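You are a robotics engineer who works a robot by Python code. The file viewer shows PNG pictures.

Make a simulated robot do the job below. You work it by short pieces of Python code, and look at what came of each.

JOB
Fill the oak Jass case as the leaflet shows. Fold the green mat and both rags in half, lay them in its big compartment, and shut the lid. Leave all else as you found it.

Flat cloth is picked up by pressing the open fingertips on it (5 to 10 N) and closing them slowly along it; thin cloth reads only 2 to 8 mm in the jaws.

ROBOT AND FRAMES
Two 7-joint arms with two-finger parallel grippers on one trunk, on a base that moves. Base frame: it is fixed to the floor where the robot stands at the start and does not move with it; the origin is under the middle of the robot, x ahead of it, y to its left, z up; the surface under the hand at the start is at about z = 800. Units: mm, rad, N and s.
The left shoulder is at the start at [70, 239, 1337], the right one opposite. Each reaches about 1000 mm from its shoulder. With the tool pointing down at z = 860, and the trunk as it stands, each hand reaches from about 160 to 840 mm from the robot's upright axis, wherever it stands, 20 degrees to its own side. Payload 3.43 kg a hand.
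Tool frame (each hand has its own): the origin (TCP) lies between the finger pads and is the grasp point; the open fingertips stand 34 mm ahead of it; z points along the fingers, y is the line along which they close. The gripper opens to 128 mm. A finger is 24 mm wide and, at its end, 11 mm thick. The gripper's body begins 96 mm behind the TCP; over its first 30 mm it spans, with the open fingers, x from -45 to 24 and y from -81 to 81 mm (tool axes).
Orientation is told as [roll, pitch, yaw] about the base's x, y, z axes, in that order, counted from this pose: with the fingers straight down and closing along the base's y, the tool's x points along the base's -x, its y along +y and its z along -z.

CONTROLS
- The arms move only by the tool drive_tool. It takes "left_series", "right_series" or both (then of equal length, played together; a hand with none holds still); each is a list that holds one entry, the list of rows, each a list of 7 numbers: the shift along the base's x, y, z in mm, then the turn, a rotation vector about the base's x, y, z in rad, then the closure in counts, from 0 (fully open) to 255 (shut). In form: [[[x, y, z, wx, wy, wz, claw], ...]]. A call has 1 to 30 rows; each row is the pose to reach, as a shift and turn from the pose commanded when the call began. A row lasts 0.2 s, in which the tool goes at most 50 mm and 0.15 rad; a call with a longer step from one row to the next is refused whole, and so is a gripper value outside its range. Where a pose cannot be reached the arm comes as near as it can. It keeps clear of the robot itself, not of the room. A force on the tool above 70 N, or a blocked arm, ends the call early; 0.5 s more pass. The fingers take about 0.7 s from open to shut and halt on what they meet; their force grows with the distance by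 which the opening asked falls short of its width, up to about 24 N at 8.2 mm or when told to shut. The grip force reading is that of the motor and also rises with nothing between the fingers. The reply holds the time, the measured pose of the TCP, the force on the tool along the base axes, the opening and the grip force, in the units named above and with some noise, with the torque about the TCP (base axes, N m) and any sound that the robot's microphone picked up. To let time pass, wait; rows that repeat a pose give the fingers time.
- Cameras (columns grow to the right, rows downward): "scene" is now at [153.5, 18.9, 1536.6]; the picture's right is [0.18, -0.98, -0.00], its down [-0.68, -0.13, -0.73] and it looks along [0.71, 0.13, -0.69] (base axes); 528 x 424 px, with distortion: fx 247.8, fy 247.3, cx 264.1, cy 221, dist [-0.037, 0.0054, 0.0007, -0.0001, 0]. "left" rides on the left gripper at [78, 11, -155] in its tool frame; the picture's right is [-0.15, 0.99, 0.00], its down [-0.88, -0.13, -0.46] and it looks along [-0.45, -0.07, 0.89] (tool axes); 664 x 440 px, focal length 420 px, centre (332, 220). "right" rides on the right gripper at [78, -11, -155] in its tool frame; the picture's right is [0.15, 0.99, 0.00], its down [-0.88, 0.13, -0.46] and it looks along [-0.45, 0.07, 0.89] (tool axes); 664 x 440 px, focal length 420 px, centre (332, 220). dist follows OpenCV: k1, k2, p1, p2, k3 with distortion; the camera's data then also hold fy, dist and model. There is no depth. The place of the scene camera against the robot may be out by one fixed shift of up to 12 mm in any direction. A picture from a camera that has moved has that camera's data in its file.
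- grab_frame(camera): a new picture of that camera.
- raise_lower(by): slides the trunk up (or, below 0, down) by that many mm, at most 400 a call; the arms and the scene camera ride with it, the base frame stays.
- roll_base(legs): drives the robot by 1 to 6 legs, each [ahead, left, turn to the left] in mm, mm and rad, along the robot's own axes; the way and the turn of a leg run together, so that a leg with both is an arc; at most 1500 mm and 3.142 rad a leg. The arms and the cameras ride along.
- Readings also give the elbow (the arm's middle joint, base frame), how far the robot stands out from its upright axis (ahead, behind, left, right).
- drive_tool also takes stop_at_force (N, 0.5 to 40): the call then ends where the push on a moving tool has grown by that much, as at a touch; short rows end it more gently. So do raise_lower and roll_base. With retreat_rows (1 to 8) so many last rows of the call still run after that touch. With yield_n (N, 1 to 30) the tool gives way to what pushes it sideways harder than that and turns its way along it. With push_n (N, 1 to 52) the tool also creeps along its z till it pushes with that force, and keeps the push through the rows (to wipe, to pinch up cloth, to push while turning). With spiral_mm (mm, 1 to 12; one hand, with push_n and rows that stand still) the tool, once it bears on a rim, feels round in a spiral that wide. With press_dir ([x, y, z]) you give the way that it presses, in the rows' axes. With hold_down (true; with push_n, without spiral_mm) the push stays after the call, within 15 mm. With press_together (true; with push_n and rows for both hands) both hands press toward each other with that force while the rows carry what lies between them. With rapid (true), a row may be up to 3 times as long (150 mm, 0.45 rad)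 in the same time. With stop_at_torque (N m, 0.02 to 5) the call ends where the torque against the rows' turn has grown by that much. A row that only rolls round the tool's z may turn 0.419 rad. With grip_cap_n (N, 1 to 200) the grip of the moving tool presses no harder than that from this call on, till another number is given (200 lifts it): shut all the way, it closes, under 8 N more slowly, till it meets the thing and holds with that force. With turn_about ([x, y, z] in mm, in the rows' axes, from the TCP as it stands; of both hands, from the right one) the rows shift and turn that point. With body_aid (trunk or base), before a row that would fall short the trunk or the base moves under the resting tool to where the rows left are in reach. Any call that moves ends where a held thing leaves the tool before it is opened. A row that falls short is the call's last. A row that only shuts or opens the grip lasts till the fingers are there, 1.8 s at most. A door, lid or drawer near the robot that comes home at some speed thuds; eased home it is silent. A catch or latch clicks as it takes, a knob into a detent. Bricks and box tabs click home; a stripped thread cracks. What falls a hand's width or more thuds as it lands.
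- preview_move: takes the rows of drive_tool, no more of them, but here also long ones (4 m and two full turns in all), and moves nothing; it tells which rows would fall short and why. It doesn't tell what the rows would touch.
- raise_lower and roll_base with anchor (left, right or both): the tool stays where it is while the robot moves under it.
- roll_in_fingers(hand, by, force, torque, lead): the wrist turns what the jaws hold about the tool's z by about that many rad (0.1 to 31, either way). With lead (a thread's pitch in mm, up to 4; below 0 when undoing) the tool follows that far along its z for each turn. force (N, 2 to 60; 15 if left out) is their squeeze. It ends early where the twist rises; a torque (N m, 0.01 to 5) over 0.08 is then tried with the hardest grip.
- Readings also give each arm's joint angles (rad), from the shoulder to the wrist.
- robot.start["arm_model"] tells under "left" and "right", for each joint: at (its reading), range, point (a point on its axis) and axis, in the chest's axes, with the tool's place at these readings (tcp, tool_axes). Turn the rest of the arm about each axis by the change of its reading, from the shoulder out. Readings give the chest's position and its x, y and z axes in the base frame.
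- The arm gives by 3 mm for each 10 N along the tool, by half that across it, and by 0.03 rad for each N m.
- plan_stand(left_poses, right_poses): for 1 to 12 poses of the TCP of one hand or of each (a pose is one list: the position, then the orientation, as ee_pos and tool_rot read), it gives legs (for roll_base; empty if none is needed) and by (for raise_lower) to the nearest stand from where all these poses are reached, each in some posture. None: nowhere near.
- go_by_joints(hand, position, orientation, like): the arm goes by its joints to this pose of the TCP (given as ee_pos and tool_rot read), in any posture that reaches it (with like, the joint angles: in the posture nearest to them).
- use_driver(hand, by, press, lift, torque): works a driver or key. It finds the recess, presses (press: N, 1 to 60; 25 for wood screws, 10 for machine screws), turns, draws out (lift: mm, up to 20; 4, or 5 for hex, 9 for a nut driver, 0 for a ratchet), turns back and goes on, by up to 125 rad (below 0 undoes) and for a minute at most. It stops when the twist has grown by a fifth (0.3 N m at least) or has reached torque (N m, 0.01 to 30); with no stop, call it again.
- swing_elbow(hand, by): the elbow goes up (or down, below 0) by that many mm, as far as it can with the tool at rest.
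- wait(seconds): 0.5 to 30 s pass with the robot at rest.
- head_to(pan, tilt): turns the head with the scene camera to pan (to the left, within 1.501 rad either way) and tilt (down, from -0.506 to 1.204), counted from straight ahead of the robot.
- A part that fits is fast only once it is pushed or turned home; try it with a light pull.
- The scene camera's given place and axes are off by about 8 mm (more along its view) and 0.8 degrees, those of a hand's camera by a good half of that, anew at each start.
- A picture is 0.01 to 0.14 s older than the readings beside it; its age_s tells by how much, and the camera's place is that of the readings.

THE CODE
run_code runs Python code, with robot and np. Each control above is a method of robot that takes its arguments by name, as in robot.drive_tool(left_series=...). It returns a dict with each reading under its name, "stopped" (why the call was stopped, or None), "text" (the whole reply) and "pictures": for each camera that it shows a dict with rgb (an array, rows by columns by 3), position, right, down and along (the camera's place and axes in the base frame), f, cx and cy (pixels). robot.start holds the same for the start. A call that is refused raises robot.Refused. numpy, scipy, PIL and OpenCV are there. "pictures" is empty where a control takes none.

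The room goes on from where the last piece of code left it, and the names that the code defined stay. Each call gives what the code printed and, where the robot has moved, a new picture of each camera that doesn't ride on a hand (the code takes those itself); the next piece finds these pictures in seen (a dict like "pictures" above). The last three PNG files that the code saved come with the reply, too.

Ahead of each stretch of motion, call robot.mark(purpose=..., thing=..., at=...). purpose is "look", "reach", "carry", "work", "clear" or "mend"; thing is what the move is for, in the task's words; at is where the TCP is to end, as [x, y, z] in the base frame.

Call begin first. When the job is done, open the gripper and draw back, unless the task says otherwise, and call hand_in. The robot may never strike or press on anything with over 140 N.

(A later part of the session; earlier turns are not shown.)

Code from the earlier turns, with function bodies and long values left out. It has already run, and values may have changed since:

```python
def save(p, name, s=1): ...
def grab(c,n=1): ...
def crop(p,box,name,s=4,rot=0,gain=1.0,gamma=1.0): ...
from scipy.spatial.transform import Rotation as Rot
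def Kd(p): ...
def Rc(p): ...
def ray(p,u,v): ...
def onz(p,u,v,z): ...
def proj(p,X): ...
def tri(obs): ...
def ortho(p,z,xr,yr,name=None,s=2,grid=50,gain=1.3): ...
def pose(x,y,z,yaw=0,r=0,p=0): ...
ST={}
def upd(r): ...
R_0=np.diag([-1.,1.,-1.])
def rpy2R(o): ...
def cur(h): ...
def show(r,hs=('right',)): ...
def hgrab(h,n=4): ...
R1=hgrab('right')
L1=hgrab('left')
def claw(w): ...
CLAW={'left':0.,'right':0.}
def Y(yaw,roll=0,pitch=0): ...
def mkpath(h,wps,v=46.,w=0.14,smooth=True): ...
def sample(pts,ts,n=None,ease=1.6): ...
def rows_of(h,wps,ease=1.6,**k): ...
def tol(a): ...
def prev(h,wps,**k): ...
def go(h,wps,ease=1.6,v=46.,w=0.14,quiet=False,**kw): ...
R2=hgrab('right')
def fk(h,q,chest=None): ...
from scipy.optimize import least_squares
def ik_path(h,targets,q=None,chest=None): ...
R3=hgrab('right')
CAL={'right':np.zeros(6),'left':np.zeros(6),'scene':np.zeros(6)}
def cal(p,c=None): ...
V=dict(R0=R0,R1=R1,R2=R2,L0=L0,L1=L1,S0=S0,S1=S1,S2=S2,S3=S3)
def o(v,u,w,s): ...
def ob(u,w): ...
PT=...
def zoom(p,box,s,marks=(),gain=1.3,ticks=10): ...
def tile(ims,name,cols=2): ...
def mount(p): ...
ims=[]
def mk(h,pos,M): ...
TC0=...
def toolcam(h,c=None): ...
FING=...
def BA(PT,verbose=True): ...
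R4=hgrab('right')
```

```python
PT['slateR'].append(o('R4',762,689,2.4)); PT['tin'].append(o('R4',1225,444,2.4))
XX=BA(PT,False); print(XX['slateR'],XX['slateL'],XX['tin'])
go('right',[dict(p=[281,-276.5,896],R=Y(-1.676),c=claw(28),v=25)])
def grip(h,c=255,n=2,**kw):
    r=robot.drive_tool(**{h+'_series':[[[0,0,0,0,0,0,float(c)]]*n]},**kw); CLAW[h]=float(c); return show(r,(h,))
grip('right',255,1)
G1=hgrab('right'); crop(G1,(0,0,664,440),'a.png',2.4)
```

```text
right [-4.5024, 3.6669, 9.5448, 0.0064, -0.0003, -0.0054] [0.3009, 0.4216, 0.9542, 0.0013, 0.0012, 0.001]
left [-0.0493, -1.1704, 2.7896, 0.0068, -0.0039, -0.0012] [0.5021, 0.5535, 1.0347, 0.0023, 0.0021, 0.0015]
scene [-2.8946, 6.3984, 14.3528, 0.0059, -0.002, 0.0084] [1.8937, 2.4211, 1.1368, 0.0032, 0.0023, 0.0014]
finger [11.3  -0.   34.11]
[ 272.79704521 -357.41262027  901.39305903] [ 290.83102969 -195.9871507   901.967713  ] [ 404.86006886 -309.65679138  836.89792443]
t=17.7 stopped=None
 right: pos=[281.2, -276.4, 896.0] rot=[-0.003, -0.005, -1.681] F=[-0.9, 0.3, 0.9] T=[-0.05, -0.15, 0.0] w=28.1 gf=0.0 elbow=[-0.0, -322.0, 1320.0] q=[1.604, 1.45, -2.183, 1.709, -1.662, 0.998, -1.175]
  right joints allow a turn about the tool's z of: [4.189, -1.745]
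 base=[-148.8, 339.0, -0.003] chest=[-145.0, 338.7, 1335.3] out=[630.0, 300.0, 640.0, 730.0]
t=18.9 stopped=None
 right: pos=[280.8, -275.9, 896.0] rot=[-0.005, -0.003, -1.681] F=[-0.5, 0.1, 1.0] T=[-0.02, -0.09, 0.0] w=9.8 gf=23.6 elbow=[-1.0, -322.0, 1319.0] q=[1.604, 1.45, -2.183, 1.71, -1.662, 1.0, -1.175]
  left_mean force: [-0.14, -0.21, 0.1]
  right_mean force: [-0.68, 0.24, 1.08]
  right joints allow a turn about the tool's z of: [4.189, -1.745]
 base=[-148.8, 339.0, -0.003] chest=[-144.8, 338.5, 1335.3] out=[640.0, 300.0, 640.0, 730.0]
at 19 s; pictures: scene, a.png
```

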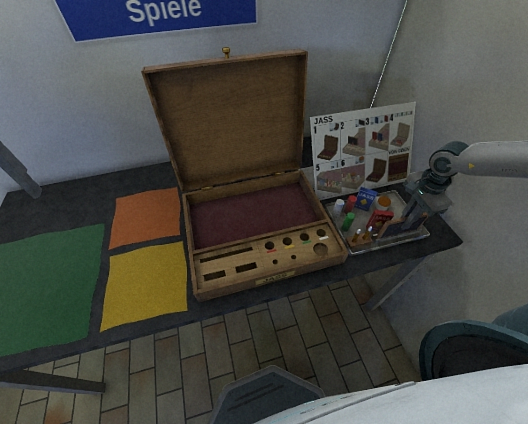

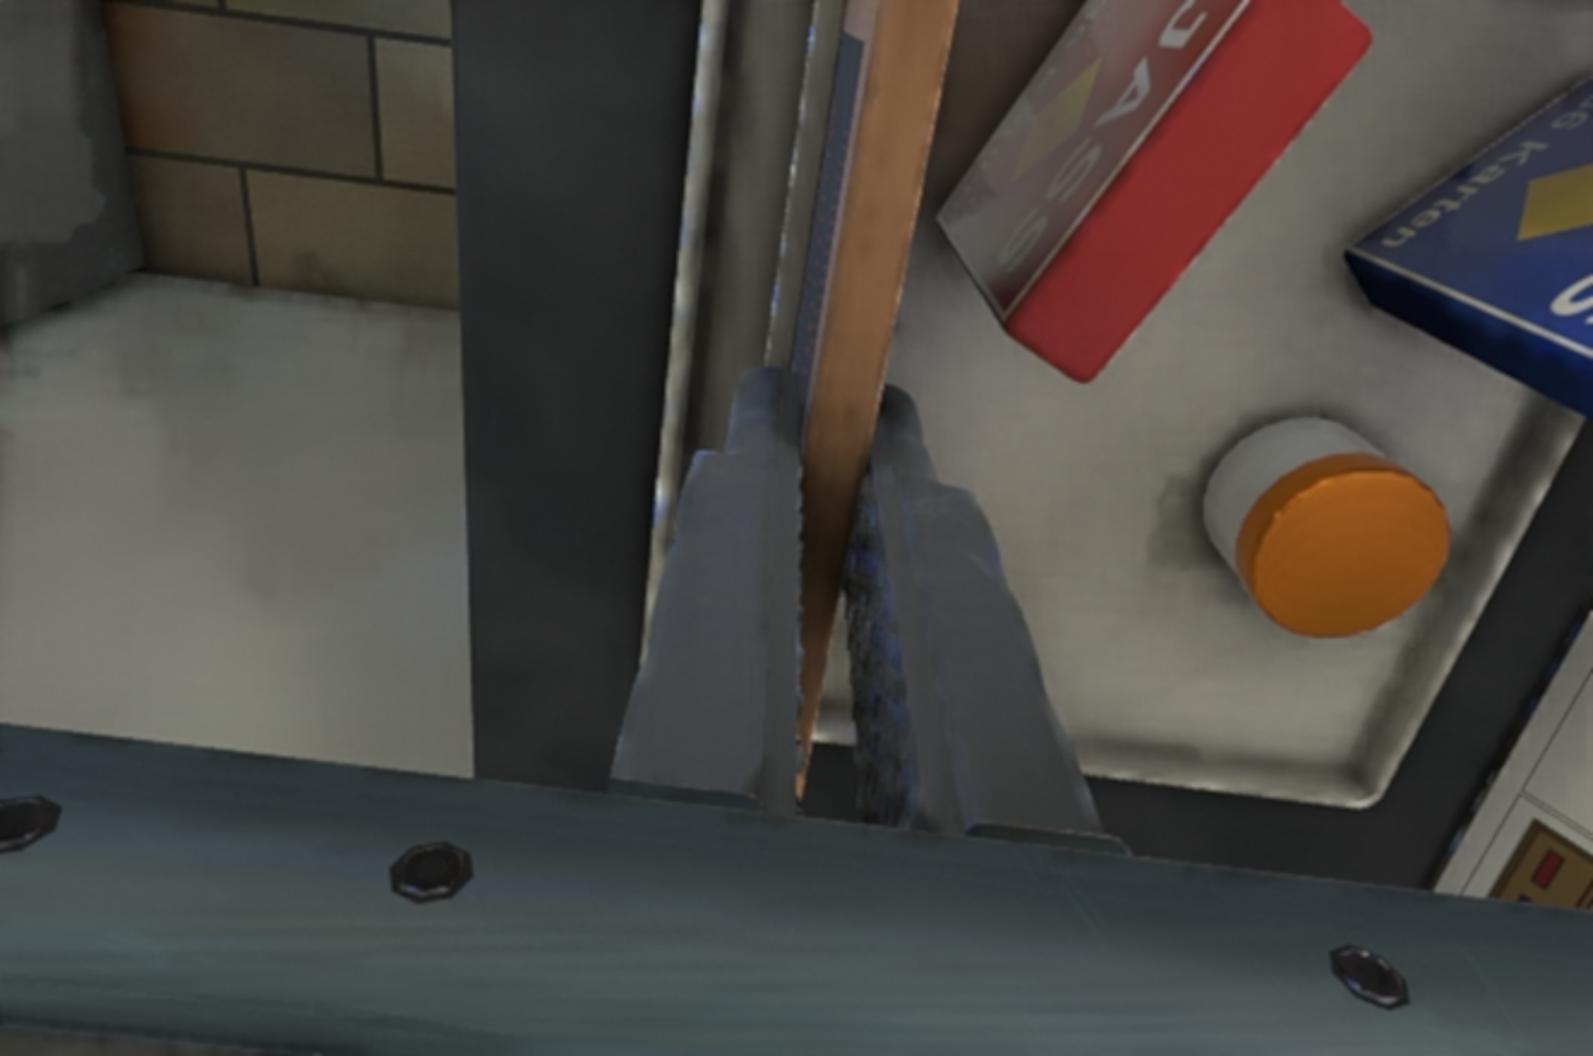

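```python
GR={'slate':(np.array(ST['right_ee_pos']),np.array(ST['right_tool_rot']))}; V['G1']=G1
robot.mark(purpose="carry",thing="slate",at=[386,290,900])
go('right',[dict(d=[0,0,45],v=22),dict(p=[283,-270,1010],v=35),dict(p=[300,-100,1030]),dict(p=[348,296,1025],R=Y(-1.651))])
R5=hgrab('right'); V['R5']=R5; crop(R5,(0,0,664,440),'a.png',2.4)
tile([ortho(cal(R5),848,(280,420),(130,390),s=6,grid=10)],'b.png',1)
```

```text
t=24.0 stopped=None
 right: pos=[348.0, 296.4, 1026.4] rot=[0.005, 0.0, -1.648] F=[-0.1, -0.9, -1.9] T=[0.16, 0.01, -0.01] w=9.8 gf=24.0 elbow=[330.0, -31.0, 1352.0] q=[1.621, 0.384, -1.85, 2.016, -1.651, 1.316, 0.143]
  right joints allow a turn about the tool's z of: [2.793, -3.142]
 base=[-148.8, 339.0, -0.003] chest=[-143.4, 341.0, 1339.9] out=[630.0, 300.0, 640.0, 440.0]
at 24 s; pictures: scene, a.png, b.png
```

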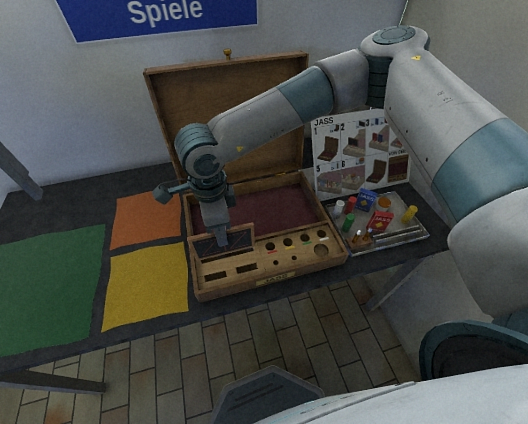

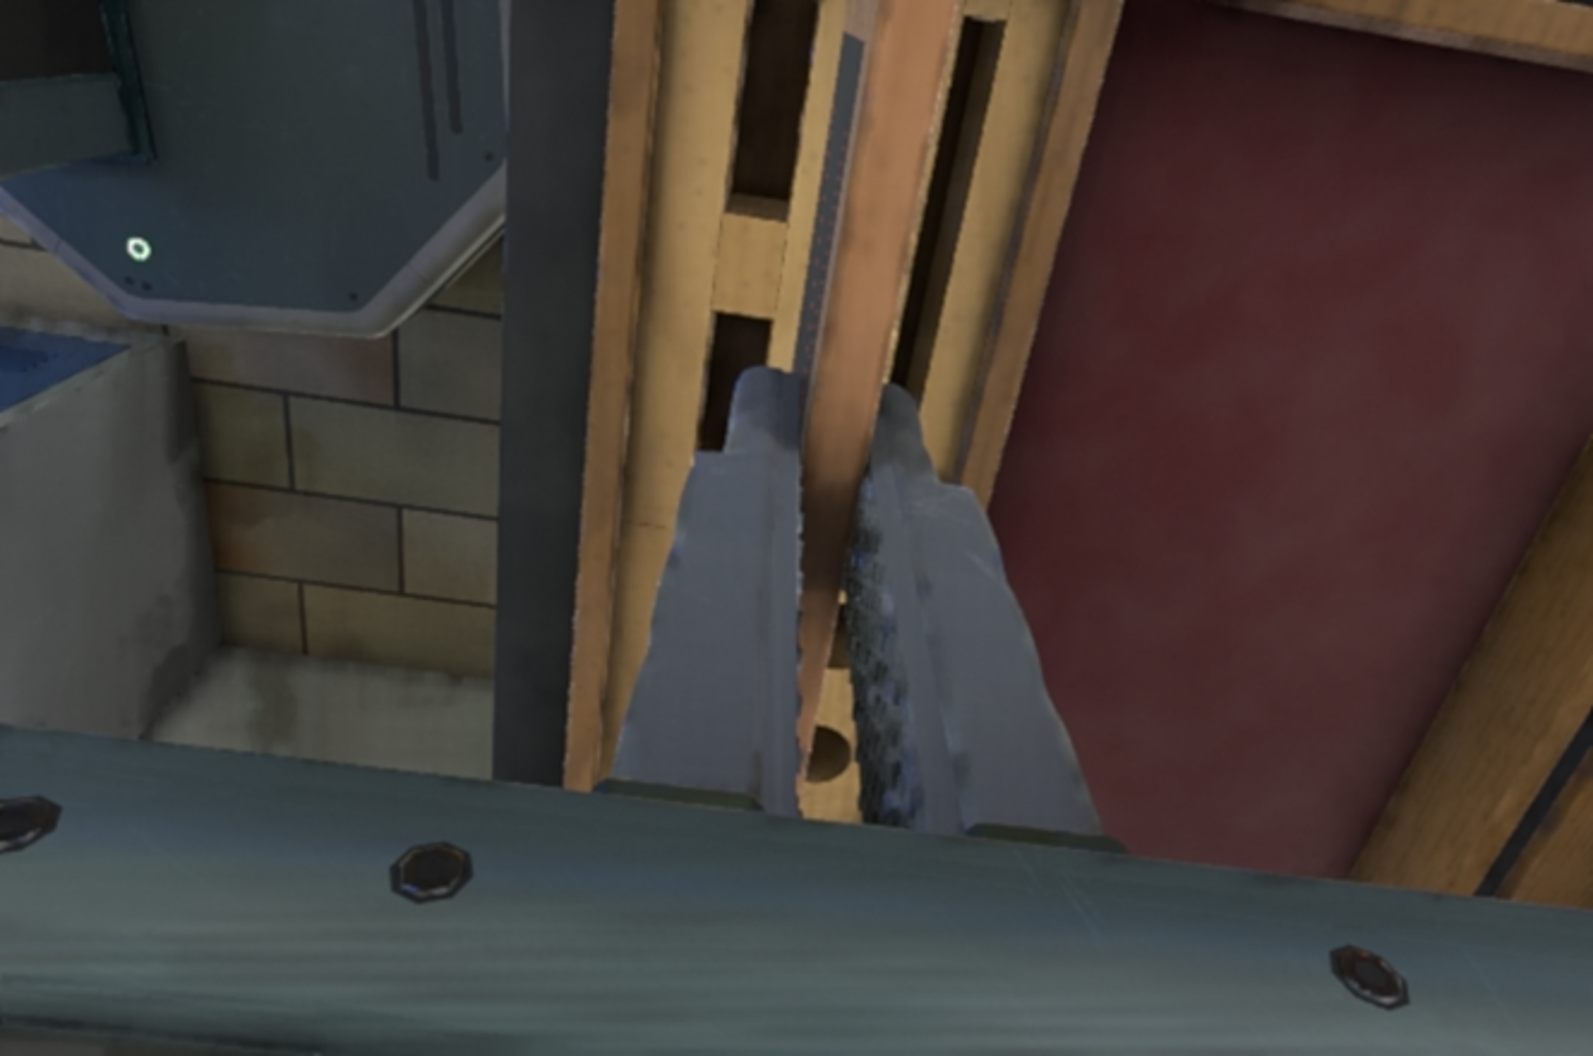

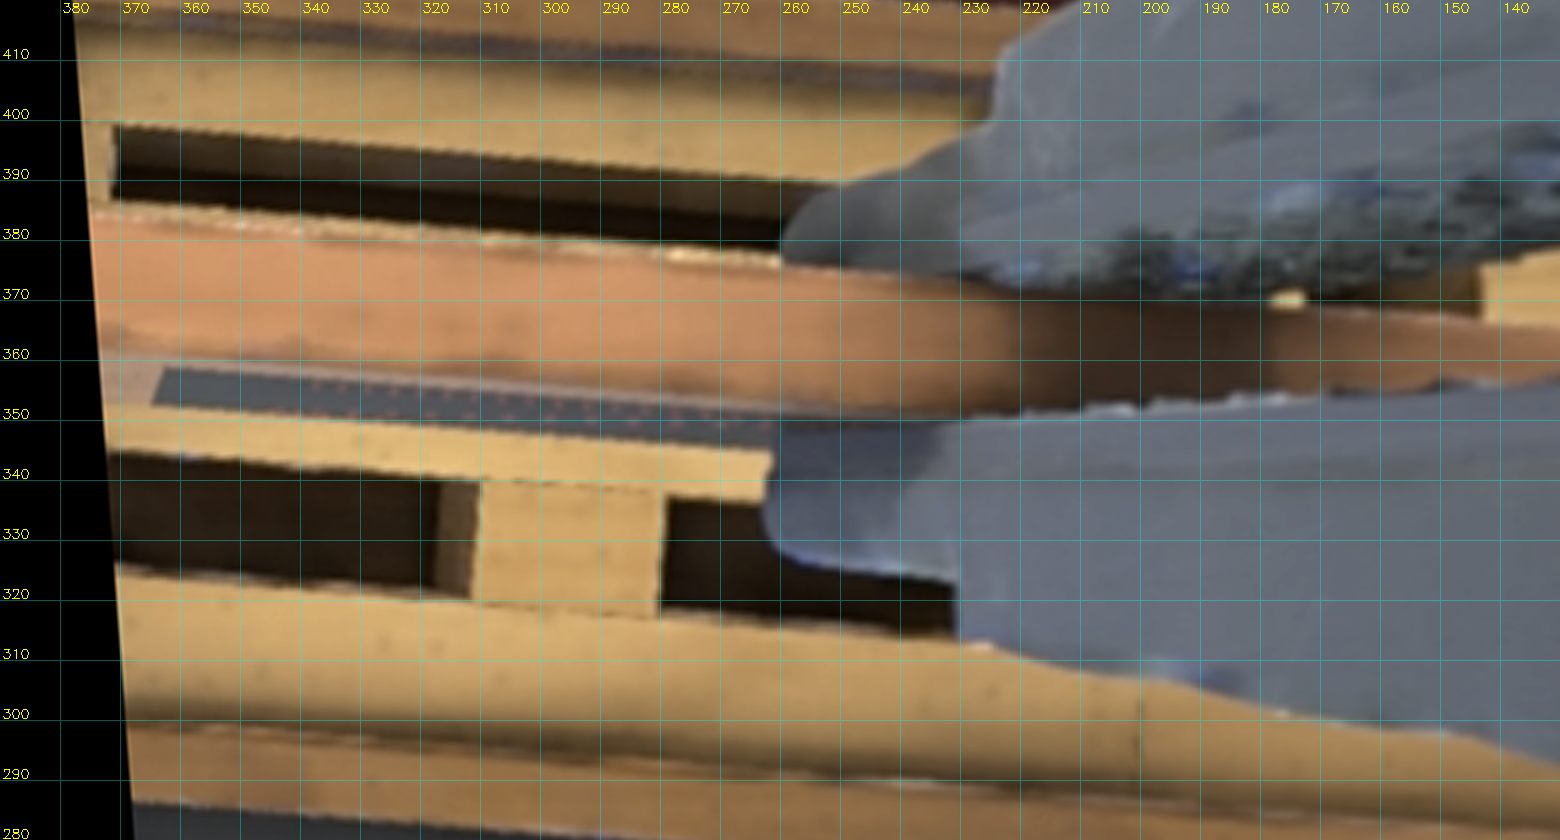

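```python
from scipy.ndimage import map_coordinates, gaussian_filter
def outline(kind,prm,n=None):
    if kind=='circ':
        x,y,z,r=prm; n=n or 40; t=np.linspace(0,2*np.pi,n,endpoint=False)
        N=np.stack([np.cos(t),np.sin(t),0*t],1); return np.array([x,y,z])+r*N,N
    x,y,z,th,a,b=prm  # a: size along local x, b: along local y
    ex=np.array([np.cos(th),np.sin(th),0]);ey=np.array([-np.sin(th),np.cos(th),0]);Pn=[];N=[]
    for sg in(-1,1):
        for t in np.linspace(-.46,.46,24): Pn.append(sg*a/2*ex+t*b*ey);N.append(sg*ex)
        for t in np.linspace(-.3,.3,8): Pn.append(sg*b/2*ey+t*a*ex);N.append(sg*ey)
    return np.array(Pn)+[x,y,z],np.array(N)
def edges(p,kind,prm,chan,sign,rng=2.5,thr=6,ok=None):
    q=cal(p);X,N=outline(kind,prm);uv=proj(q,X)
    Tn=np.cross([0,0,1.],N);t=proj(q,X+0.2*Tn)-uv;t/=np.linalg.norm(t,axis=1)[:,None];n=np.stack([t[:,1],-t[:,0]],1)
    n*=np.sign(((proj(q,X+0.2*N)-uv)*n).sum(1))[:,None]
    I=p['rgb'].astype(float);s=np.arange(-rng-1,rng+1.01,0.25);out=[]
    for i in range(len(X)):
        if not(4<uv[i,0]<I.shape[1]-5 and 4<uv[i,1]<I.shape[0]-5): continue
        pts=uv[i]+s[:,None]*n[i]
        prof=np.stack([np.mean([map_coordinates(I[...,c],[pts[:,1]+k*t[i,1],pts[:,0]+k*t[i,0]],order=1,mode='nearest') for k in(-.7,0,.7)],0) for c in range(3)],1)
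        g=gaussian_filter(np.gradient(prof,s,axis=0),(2,0))
        g=np.linalg.norm(g,axis=1) if chan is None else sign*(g@np.array(chan))
        j=4+np.argmax(g[4:-4])
        if j in(4,len(g)-5) or g[j]<thr: continue
        if ok is not None and not ok(prof[max(j-8,0)],prof[min(j+8,len(s)-1)]): continue
        d=s[j]+0.25*0.5*(g[j-1]-g[j+1])/(g[j-1]-2*g[j]+g[j+1]-1e-9)
        out.append((i,uv[i]+d*n[i],n[i]))
    return out
def wood(i,o_): return o_[0]>80 and o_[0]>1.35*o_[2] and 0.68<o_[1]/o_[0]<0.92
def fitshape(kind,prm,views,free,chan=(.4,.4,.2),sign=1,ok=wood,rngs=(3,2,1.5),thr=6,verbose=True,ret=False):
    prm=np.array(prm,float);free=list(free)
    for rng in rngs:
        E={v:edges(V[v],kind,prm,chan,sign,rng,thr,ok) for v in views};E={v:e for v,e in E.items() if len(e)>3}
        Q={v:cal(V[v]) for v in E}
        def f(x):
            pp=prm.copy();pp[free]=x;X,_=outline(kind,pp)
            return np.concatenate([((proj(Q[v],X[[e[0] for e in E[v]]])-np.array([e[1] for e in E[v]]))*np.array([e[2] for e in E[v]])).sum(1) for v in E])
        s=least_squares(f,prm[free],loss='cauchy',f_scale=0.4);prm[free]=s.x
    if verbose: print(kind,views,np.round(prm,3).tolist(),{v:len(e) for v,e in E.items()},'med',np.median(np.abs(s.fun)).round(2))
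    return (prm,E) if ret else prm
SH={'slot':('rect',[386.4,290.3,848,-0.079,12.5,162]),'dred':('rect',[332.5,341,848,-0.079,21,60]),'dblue':('rect',[325,250.5,848,-0.079,21,60])}
for n,(u,v,r) in dict(hred=(798,199,15),hyellow=(711,178,15),hgreen=(623,156,15),hwhite=(533,133,15),c1=(826,104,7.5),c2=(735,80,7.5),htin=(590,47,23)).items():
    X=onz(cal(R1),u/2-.25,v/2-.25,848); SH[n]=('circ',[X[0],X[1],848,r])
for n,(k,prm) in SH.items():
    print(n)
    for v in ('R1','L1','R5'):
        try: fitshape(k,prm,[v],[0,1,3] if k=='circ' else [0,1,3,4,5]) if (v=='R1' or (k=='rect')) else None
        except Exception as e: print(v,'fail')
```

```text
slot
rect ['R1'] [386.403, 289.837, 848.0, -0.08, 11.975, 162.018] {'R1': 64} med 0.04
rect ['L1'] [386.491, 290.787, 848.0, -0.079, 12.393, 162.037] {'L1': 64} med 0.08
rect ['R5'] [410.618, 584.374, 848.0, 0.582, 1.792, -544.353] {'R5': 8} med 0.13
dred
rect ['R1'] [332.432, 341.607, 848.0, -0.076, 20.102, 61.982] {'R1': 64} med 0.06
rect ['L1'] [332.499, 342.117, 848.0, -0.083, 19.732, 62.338] {'L1': 63} med 0.11
rect ['R5'] [352.44, 611.19, 848.0, -0.075, 20.499, 602.511] {'R5': 51} med 0.14
dblue
rect ['R1'] [324.919, 247.856, 848.0, -0.076, 20.272, 61.903] {'R1': 64} med 0.07
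rect ['L1'] [324.894, 248.474, 848.0, -0.081, 19.923, 62.299] {'L1': 64} med 0.11
rect ['R5'] [-2222.941, -28549.072, 848.0, -0.092, 17.769, 57882.955] {'R5': 8} med 0.05
hred
circ ['R1'] [370.539, 156.483, 848.0, 14.767] {'R1': 39} med 0.09
hyellow
circ ['R1'] [365.837, 98.617, 848.0, 14.803] {'R1': 40} med 0.08
hgreen
circ ['R1'] [361.295, 40.721, 848.0, 14.842] {'R1': 36} med 0.07
hwhite
circ ['R1'] [356.477, -17.005, 848.0, 14.905] {'R1': 36} med 0.08
c1
circ ['R1'] [311.803, 161.336, 848.0, 7.489] {'R1': 40} med 0.06
c2
circ ['R1'] [307.149, 103.608, 848.0, 7.446] {'R1': 40} med 0.07
htin
circ ['R1'] [302.688, 13.516, 848.0, 22.976] {'R1': 35} med 0.06
at 24 s; pictures: none, as the robot has not moved
```

```python
V['R3']=R3
fitshape('rect',[386.4,290.3,848,-0.0795,12.1,162],['R5'],[0,1,3])
for n,(k,prm) in list(SH.items()):
    if k=='circ': SH[n]=(k,fitshape(k,prm,['R1'],[0,1,3],verbose=False))
    else: SH[n]=(k,fitshape(k,prm,['R1','L1','R5'],[0,1,2,3,4,5]))
def overlay(v,kind,prm,s=6,pad=12,E=None,gain=1.4):
    p=V[v];uv=proj(cal(p),outline(kind,prm)[0]);lo=np.maximum(uv.min(0).astype(int)-pad,0);hi=np.minimum(uv.max(0).astype(int)+pad,[p['rgb'].shape[1],p['rgb'].shape[0]])
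    return zoom(p,(lo[0],lo[1],hi[0],hi[1]),s,[(uv,(0,255,0))],gain=gain)
sl=[281.5,-276.7,902,-0.105,10,160]
for vs,fr in((['R2'],[0,1,2,3,4]),(['R3'],[0,1,2,3,4]),(['R2','R3','R4'],[0,1,2,3,4]),(['R2','R3','R4'],[0,1,2,3,4,5])):
    s_=fitshape('rect',sl,vs,fr,chan=(1,0,0),sign=-1,ok=None,thr=3)
tile([overlay('R3','rect',s_,6),overlay('R4','rect',s_,3.3)],'a.png')
```

```text
rect ['R5'] [386.477, 290.061, 848.0, -0.081, 12.1, 162.0] {'R5': 44} med 0.32
rect ['R1', 'L1', 'R5'] [386.602, 290.199, 847.045, -0.081, 12.393, 162.182] {'R1': 64, 'L1': 64, 'R5': 44} med 0.14
rect ['R1', 'L1', 'R5'] [332.452, 341.835, 847.514, -0.08, 20.156, 62.339] {'R1': 64, 'L1': 63, 'R5': 49} med 0.12
rect ['R1', 'L1', 'R5'] [324.883, 248.2, 847.369, -0.079, 20.208, 62.391] {'R1': 64, 'L1': 64, 'R5': 27} med 0.13
rect ['R2'] [281.053, -278.175, 900.06, -0.11, 10.473, 160.0] {'R2': 63} med 0.17
rect ['R3'] [281.187, -278.904, 899.499, -0.11, 10.501, 160.0] {'R3': 63} med 0.13
rect ['R2', 'R3', 'R4'] [280.752, -279.141, 898.928, -0.107, 11.038, 160.0] {'R2': 57, 'R3': 61, 'R4': 51} med 0.26
rect ['R2', 'R3', 'R4'] [280.64, -281.679, 894.803, -0.108, 11.099, 162.451] {'R2': 63, 'R3': 63, 'R4': 52} med 0.21
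at 24 s; pictures: a.png
```

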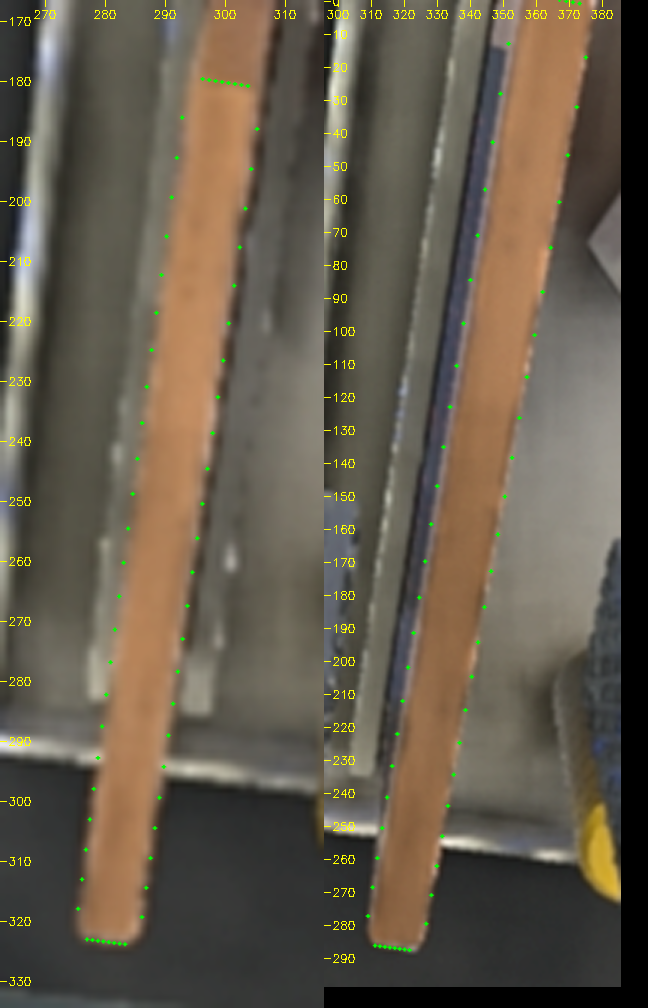

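```python
tile([zoom(R3,(285,130,385,240),7,gain=1.8),zoom(R3,(395,155,495,265),7,gain=1.6)],'a.png')
tile([zoom(R4,(365,0,505,125),5.5,gain=1.6),zoom(R4,(500,15,664,145),5,gain=1.6),zoom(G1,(380,0,580,170),4,gain=1.6),zoom(R1,(40,0,180,135),5,gain=1.6)],'b.png')
```

```text
at 24 s; pictures: a.png, b.png
```

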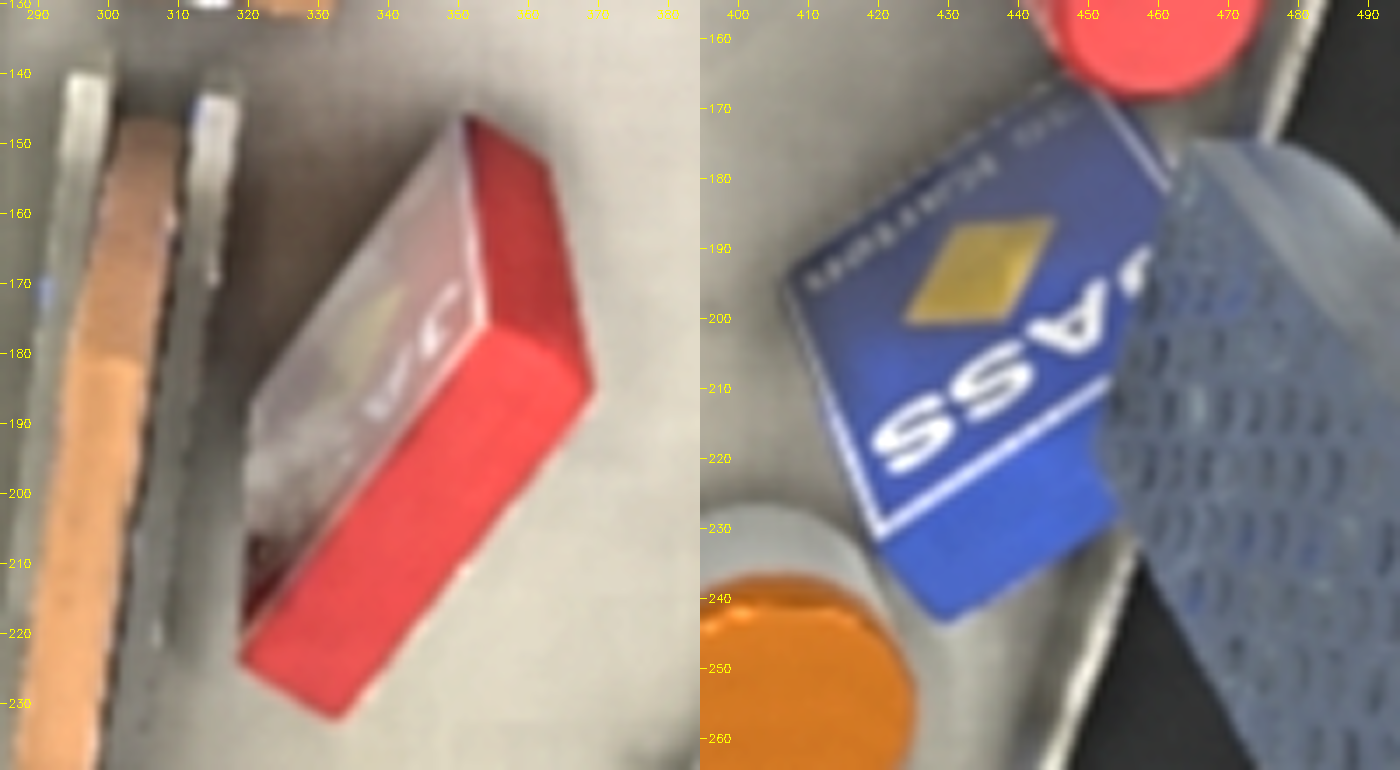

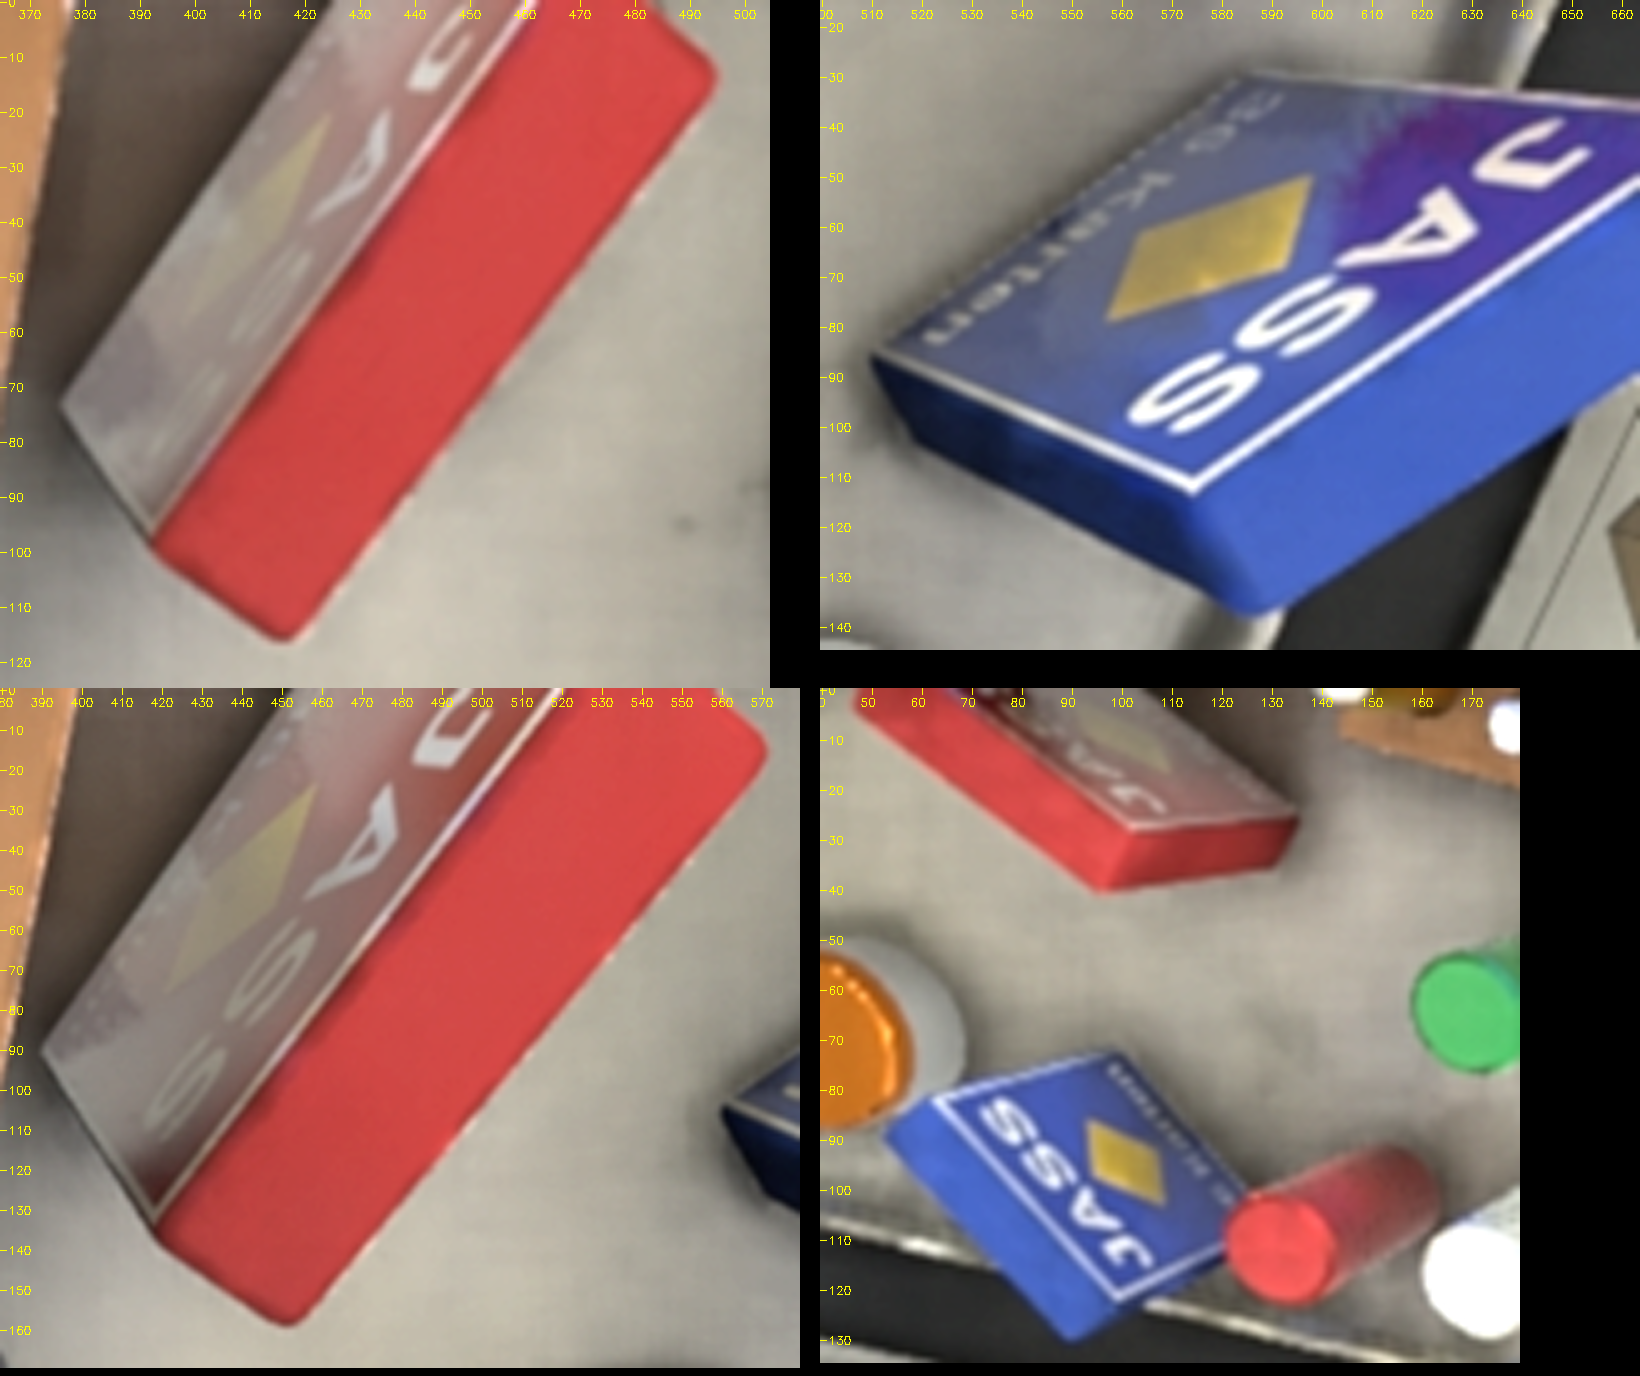

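```python
PT.update({
'bTR':[('R3',420.3,231),('R4',574,112),('R1',63,82)],
'bBR':[('R3',406.5,194),('R4',509.5,85),('G1',559.5,104),('R1',99,72)],
'bD1':[('R3',423.5,200.7),('R4',556.8,79),('R1',93,86)],
'bD2':[('R3',445.7,185.5),('R4',598.2,49.6),('R1',108.5,103)],
'rBR':[('R3',320,187),('R4',375,73.2),('G1',389.5,90.3)],
'rTFR':[('R3',318.3,223.5),('R4',391.7,98.7),('G1',417.5,136)],
'rTBR':[('R3',332.7,233),('R4',416.5,118),('G1',451.7,161.5),('R1',46,4)],
'rTBL':[('R3',370,186),('R4',496,13),('G1',573,15),('R1',96,41)],
'rTFL':[('R3',354,175.5),('R1',102,28)],
'rBL':[('R3',351,145.5),('R1',135.5,25.5)]})
PT['slotFL'].append(o('R5',1006,22,2.4))
PT['tin'].append(o('G1',1349,550,2.4))
XX=BA(PT,False)
for n in list(PT)[-10:]+['slotFL','tin','slateR']: print(n,XX[n].round(1),[(v,)+tuple((proj(cal(V[v]),XX[n])[0]-[u,w]).round(1).tolist()) for v,u,w in PT[n]])
q=cal(R3)
for z in(800,803,806): print('bot',onz(q,306.3,147,z).round(1))
for z in(896,899,902,905): print('top',onz(q,299.5,180.8,z).round(1),onz(q,281.3,323.5,z).round(1),onz(cal(R4),317.5,287,z).round(1))
for n,(k,prm) in list(SH.items()):
    if k=='circ': SH[n]=(k,fitshape(k,prm,['R1'],[0,1,3],verbose=False))
    else: SH[n]=(k,fitshape(k,prm,['R1','L1','R5'],[0,1,2,3,4,5]))
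S4=grab('scene',8);S4['hand']='scene';V['S4']=S4
```

```text
right [-4.5313, 3.3475, 8.4374, 0.0047, -0.0002, -0.0053] [0.2465, 0.3755, 0.9509, 0.001, 0.0009, 0.0008]
left [-0.3843, -1.4884, 1.8959, 0.005, -0.0024, -0.0006] [0.4364, 0.5023, 1.0638, 0.0019, 0.0017, 0.0014]
scene [-2.5062, 6.6315, 13.5872, 0.007, -0.0028, 0.0085] [1.8953, 2.4169, 1.1342, 0.0032, 0.0023, 0.0013]
finger [11.41  0.29 34.15]
bTR [ 403.4 -247.3  890.9] [('R3', 0.2, -0.2), ('R4', -0.1, -0.1), ('R1', -0.5, 0.0)]
bBR [ 403.6 -248.   801.5] [('R3', -0.5, -0.0), ('R4', 0.1, 0.7), ('G1', 0.1, -0.2), ('R1', 0.6, -0.1)]
bD1 [ 413.9 -236.8  843.9] [('R3', 0.2, 0.1), ('R4', -0.1, -0.1), ('R1', -0.1, -0.0)]
bD2 [ 433.6 -218.9  844.1] [('R3', 0.1, 0.2), ('R4', -0.2, -0.2), ('R1', -0.2, 0.4)]
rBR [ 306.2 -244.2  804. ] [('R3', 0.2, 0.2), ('R4', 0.0, 0.2), ('G1', -0.1, -0.2)]
rTFR [ 307.  -245.5  890.7] [('R3', 0.0, 0.4), ('R4', -0.1, 0.4), ('G1', 0.0, -0.5)]
rTBR [ 321.5 -254.9  890.1] [('R3', 0.5, 0.2), ('R4', 0.1, 0.4), ('G1', -0.1, -0.7), ('R1', -0.4, -0.3)]
rTBL [ 351.4 -203.2  892.8] [('R3', 0.1, -0.7), ('R4', 0.0, 0.3), ('G1', 0.0, -0.1), ('R1', -0.5, -0.1)]
rTFL [ 336.5 -194.6  893.2] [('R3', 0.2, -0.0), ('R1', -0.0, -0.2)]
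rBL [ 336.8 -193.2  808. ] [('R3', -0.0, 0.0), ('R1', 0.0, 0.0)]
slotFL [399.1 370.8 848.9] [('R1', 0.2, 0.3), ('L1', 0.3, -0.0), ('S3', -0.3, 0.5), ('R5', -0.1, 0.4)]
tin [ 404.7 -308.9  838.4] [('R1', 0.5, -0.1), ('R2', 0.2, 0.3), ('S1', -0.0, 0.4), ('S3', 0.8, 0.7), ('S0', 0.6, -0.1), ('R4', 0.2, -0.8), ('G1', -0.1, 0.4)]
slateR [ 272.8 -356.7  903. ] [('R2', -0.4, 0.5), ('S1', 0.1, 0.2), ('S3', 0.6, 0.3), ('R4', 0.4, -0.3)]
bot [ 289.3 -199.9  800. ]
bot [ 289.4 -199.   803. ]
bot [ 289.6 -198.1  806. ]
top [ 288.9 -201.2  896. ] [ 273.  -362.3  896. ] [ 272.7 -362.1  896. ]
top [ 289.1 -200.   899. ] [ 273.3 -359.7  899. ] [ 272.7 -359.9  899. ]
top [ 289.3 -198.8  902. ] [ 273.7 -357.1  902. ] [ 272.7 -357.8  902. ]
top [ 289.5 -197.6  905. ] [ 274.  -354.5  905. ] [ 272.7 -355.6  905. ]
rect ['R1', 'L1', 'R5'] [386.894, 290.565, 847.162, -0.08, 12.384, 162.193] {'R1': 64, 'L1': 64, 'R5': 44} med 0.13
rect ['R1', 'L1', 'R5'] [332.716, 342.204, 847.773, -0.081, 19.972, 62.524] {'R1': 64, 'L1': 63, 'R5': 46} med 0.16
rect ['R1', 'L1', 'R5'] [325.193, 248.458, 847.384, -0.079, 20.139, 62.199] {'R1': 64, 'L1': 64, 'R5': 35} med 0.13
at 24 s; pictures: none, as the robot has not moved
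```

```python
def toolR(rot): return rpy2R(rot).as_matrix()@R_0
def inhand(bottom,tcp,rot):
    b=toolR(rot).T@(np.array(bottom,float)-tcp); b[1]=0; return b
def tcp_for(b,target,R): return np.array(target,float)-R.as_matrix()@R_0@b
def where(h,b): return (np.array(ST[h+'_ee_pos'])+toolR(ST[h+'_tool_rot'])@b).round(1)
bs=inhand([281.2,-278.5,802],*GR['slate']); print(bs)
TH=-0.080
Rs=Y(-np.pi/2+TH,roll=0.003)
Rs=Rot.from_euler('z',-np.pi/2+TH)
tgt=tcp_for(bs,[386.85,290.5,856],Rs); print(tgt)
go('right',[dict(p=tgt+[-3,0,35],R=Rs,v=35),dict(p=tgt,v=22)])
print(where('right',bs))
R6=hgrab('right');V['R6']=R6
S5=grab('scene',8);S5['hand']='scene';V['S5']=S5
crop(R6,(200,0,500,400),'a.png',3.2,gain=1.3); crop(S5,(185,200,285,300),'b.png',10,gain=1.6)
```

```text
[-2.25822436  0.         94.002605  ]
[387.03046531 292.7510019  950.002605  ]
t=25.4 stopped=None
 right: pos=[387.1, 292.4, 949.4] rot=[0.0, -0.004, -1.656] F=[0.0, -0.3, -1.5] T=[0.05, -0.01, -0.01] w=9.8 gf=24.2 elbow=[331.0, -23.0, 1300.0] q=[1.499, 0.363, -1.901, 1.834, -1.74, 1.25, 0.026]
  right joints allow a turn about the tool's z of: [2.967, -2.967]
 base=[-148.8, 339.0, -0.003] chest=[-143.2, 341.1, 1339.9] out=[630.0, 300.0, 640.0, 430.0]
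[386.9 289.8 855.4]
at 25 s; pictures: scene, a.png, b.png
```

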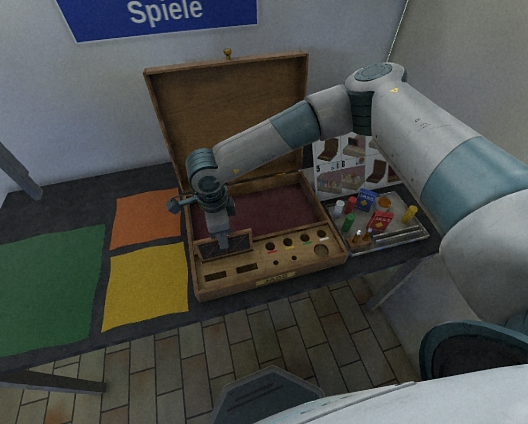

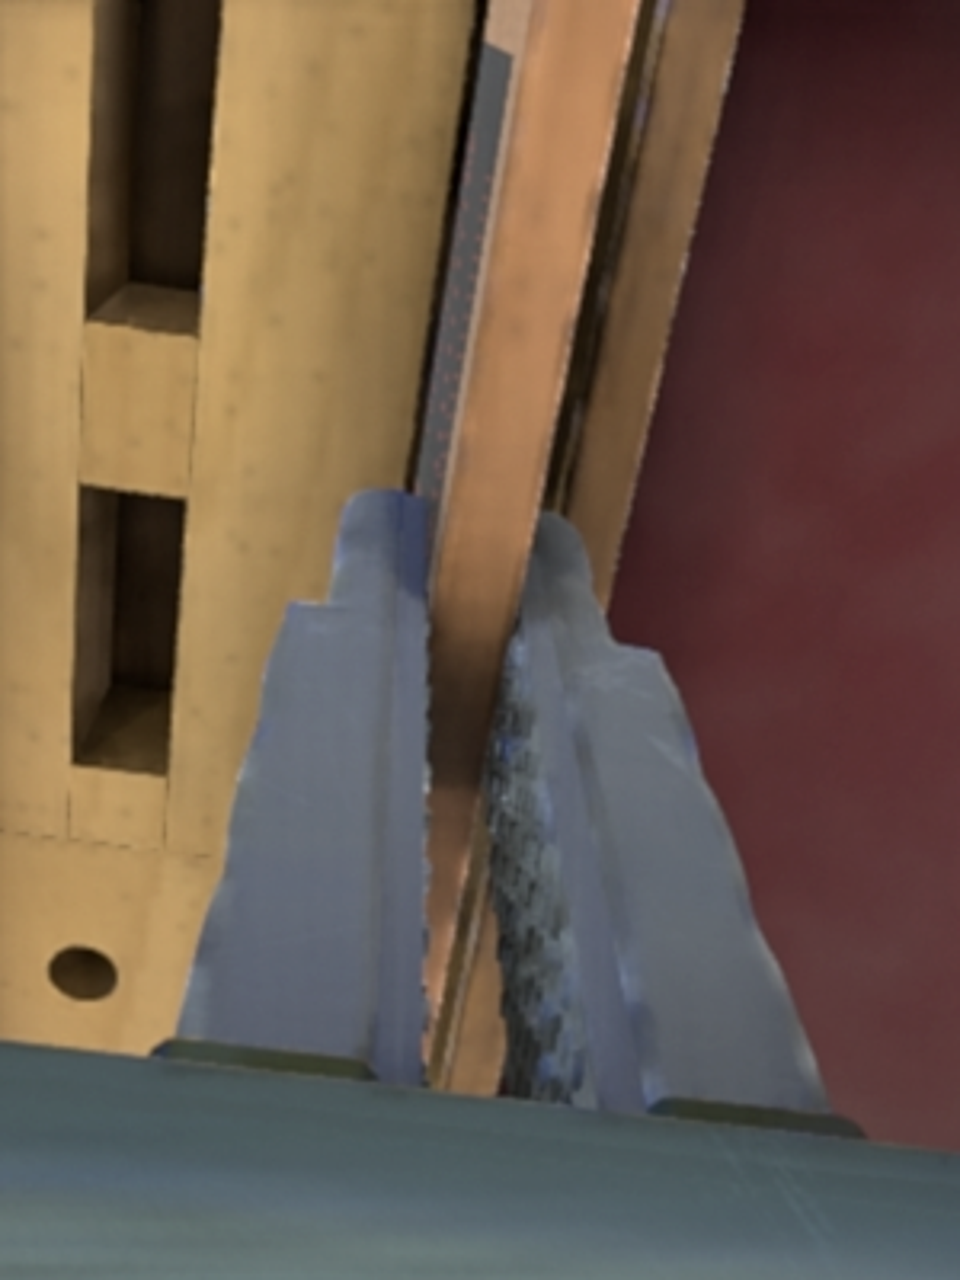

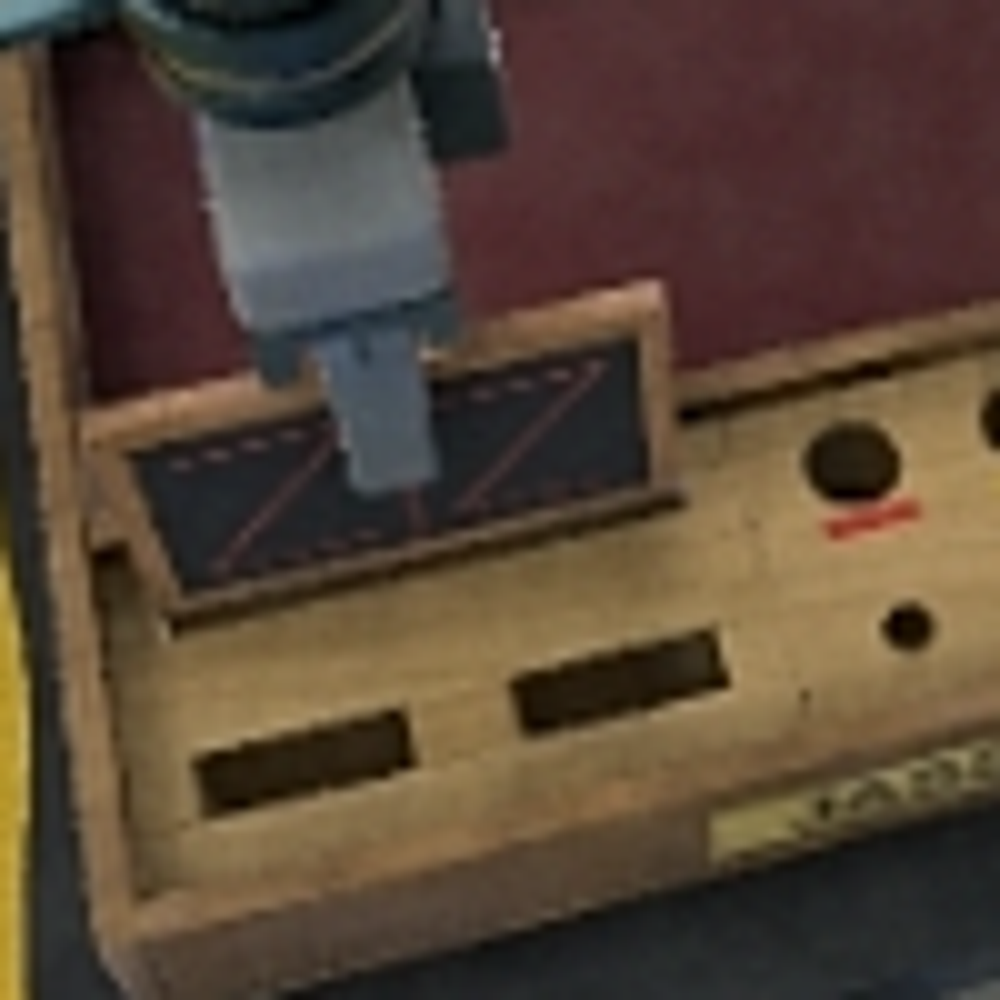

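```python
q=cal(R6)
def loc(X,c,th=TH): 
    d=np.array(X)[:2]-c; return np.round([d[0]*np.cos(th)+d[1]*np.sin(th),-d[0]*np.sin(th)+d[1]*np.cos(th)],2)
c=np.array([386.85,290.5])
for v in(3,40,80,120,148):
    row=R6['rgb'][v-1:v+2,320:358].astype(float).mean(0).sum(1); j=np.argmin(row); lo=row[j]
    a=j-np.argmax(row[j::-1]>(lo+row[max(j-7,0)])/2); h=(lo+row[max(j-7,0)])/2; ua=a+(row[a]-h)/(row[a]-row[a+1])
    h=(lo+row[min(j+5,37)])/2; b=j+np.argmax(row[j:]>h); ub=b-(row[b]-h)/(row[b]-row[b-1])
    print(v,loc(onz(q,320+ua,v,847.4),c),loc(onz(q,320+ub,v,855.4),c))
fitshape('rect',SH['dblue'][1],['R6'],[0,1,3,4,5]); fitshape('circ',SH['c1'][1],['R6'],[0,1,3]); print(SH['c1'])
```

```text
3 [-6.71 75.19] [-4.83 75.43]
40 [-6.78 56.94] [-5.04 57.74]
80 [-6.87 35.62] [-5.   37.12]
120 [-6.93 12.46] [-5.15 14.68]
148 [-7.05 -5.  ] [-5.29 -2.22]
rect ['R6'] [324.443, 247.919, 847.384, -0.08, 20.867, 62.901] {'R6': 64} med 0.09
circ ['R6'] [311.609, 161.658, 848.0, 7.883] {'R6': 40} med 0.08
('circ', array([311.99167293, 161.56984403, 848.        ,   7.50261312]))
at 25 s; pictures: none, as the robot has not moved
```

```python
r=go('right',[dict(d=[-0.3,0.5,-5],R=Rot.from_euler('xyz',[0,-0.002,-1.653]),v=5),dict(d=[0,0,-55],v=5)],ease=0,stop_at_force=6)
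print(where('right',bs))
```

```text
t=28.4 stopped=stopped in row 12 (right hand): the force on the tool changed by as much as was asked; the commanded pose now lies on the row's line, as far along as the tool got
 right: pos=[386.3, 293.4, 901.7] rot=[0.0, 0.0, -1.648] F=[0.1, 0.9, -0.4] T=[-0.18, -0.06, 0.01] w=9.8 gf=24.5 elbow=[329.0, -16.0, 1271.0] q=[1.438, 0.344, -1.943, 1.784, -1.798, 1.194, 0.014]
  right joints allow a turn about the tool's z of: [3.142, -2.967]
  stopped in row 12 (right hand): the force on the tool changed by as much as was asked; the commanded pose now lies on the row's line, as far along as the tool got
 base=[-148.8, 339.0, -0.003] chest=[-143.2, 341.1, 1336.5] out=[640.0, 300.0, 640.0, 430.0]
[386.1 291.1 807.7]
at 28 s; pictures: scene
```

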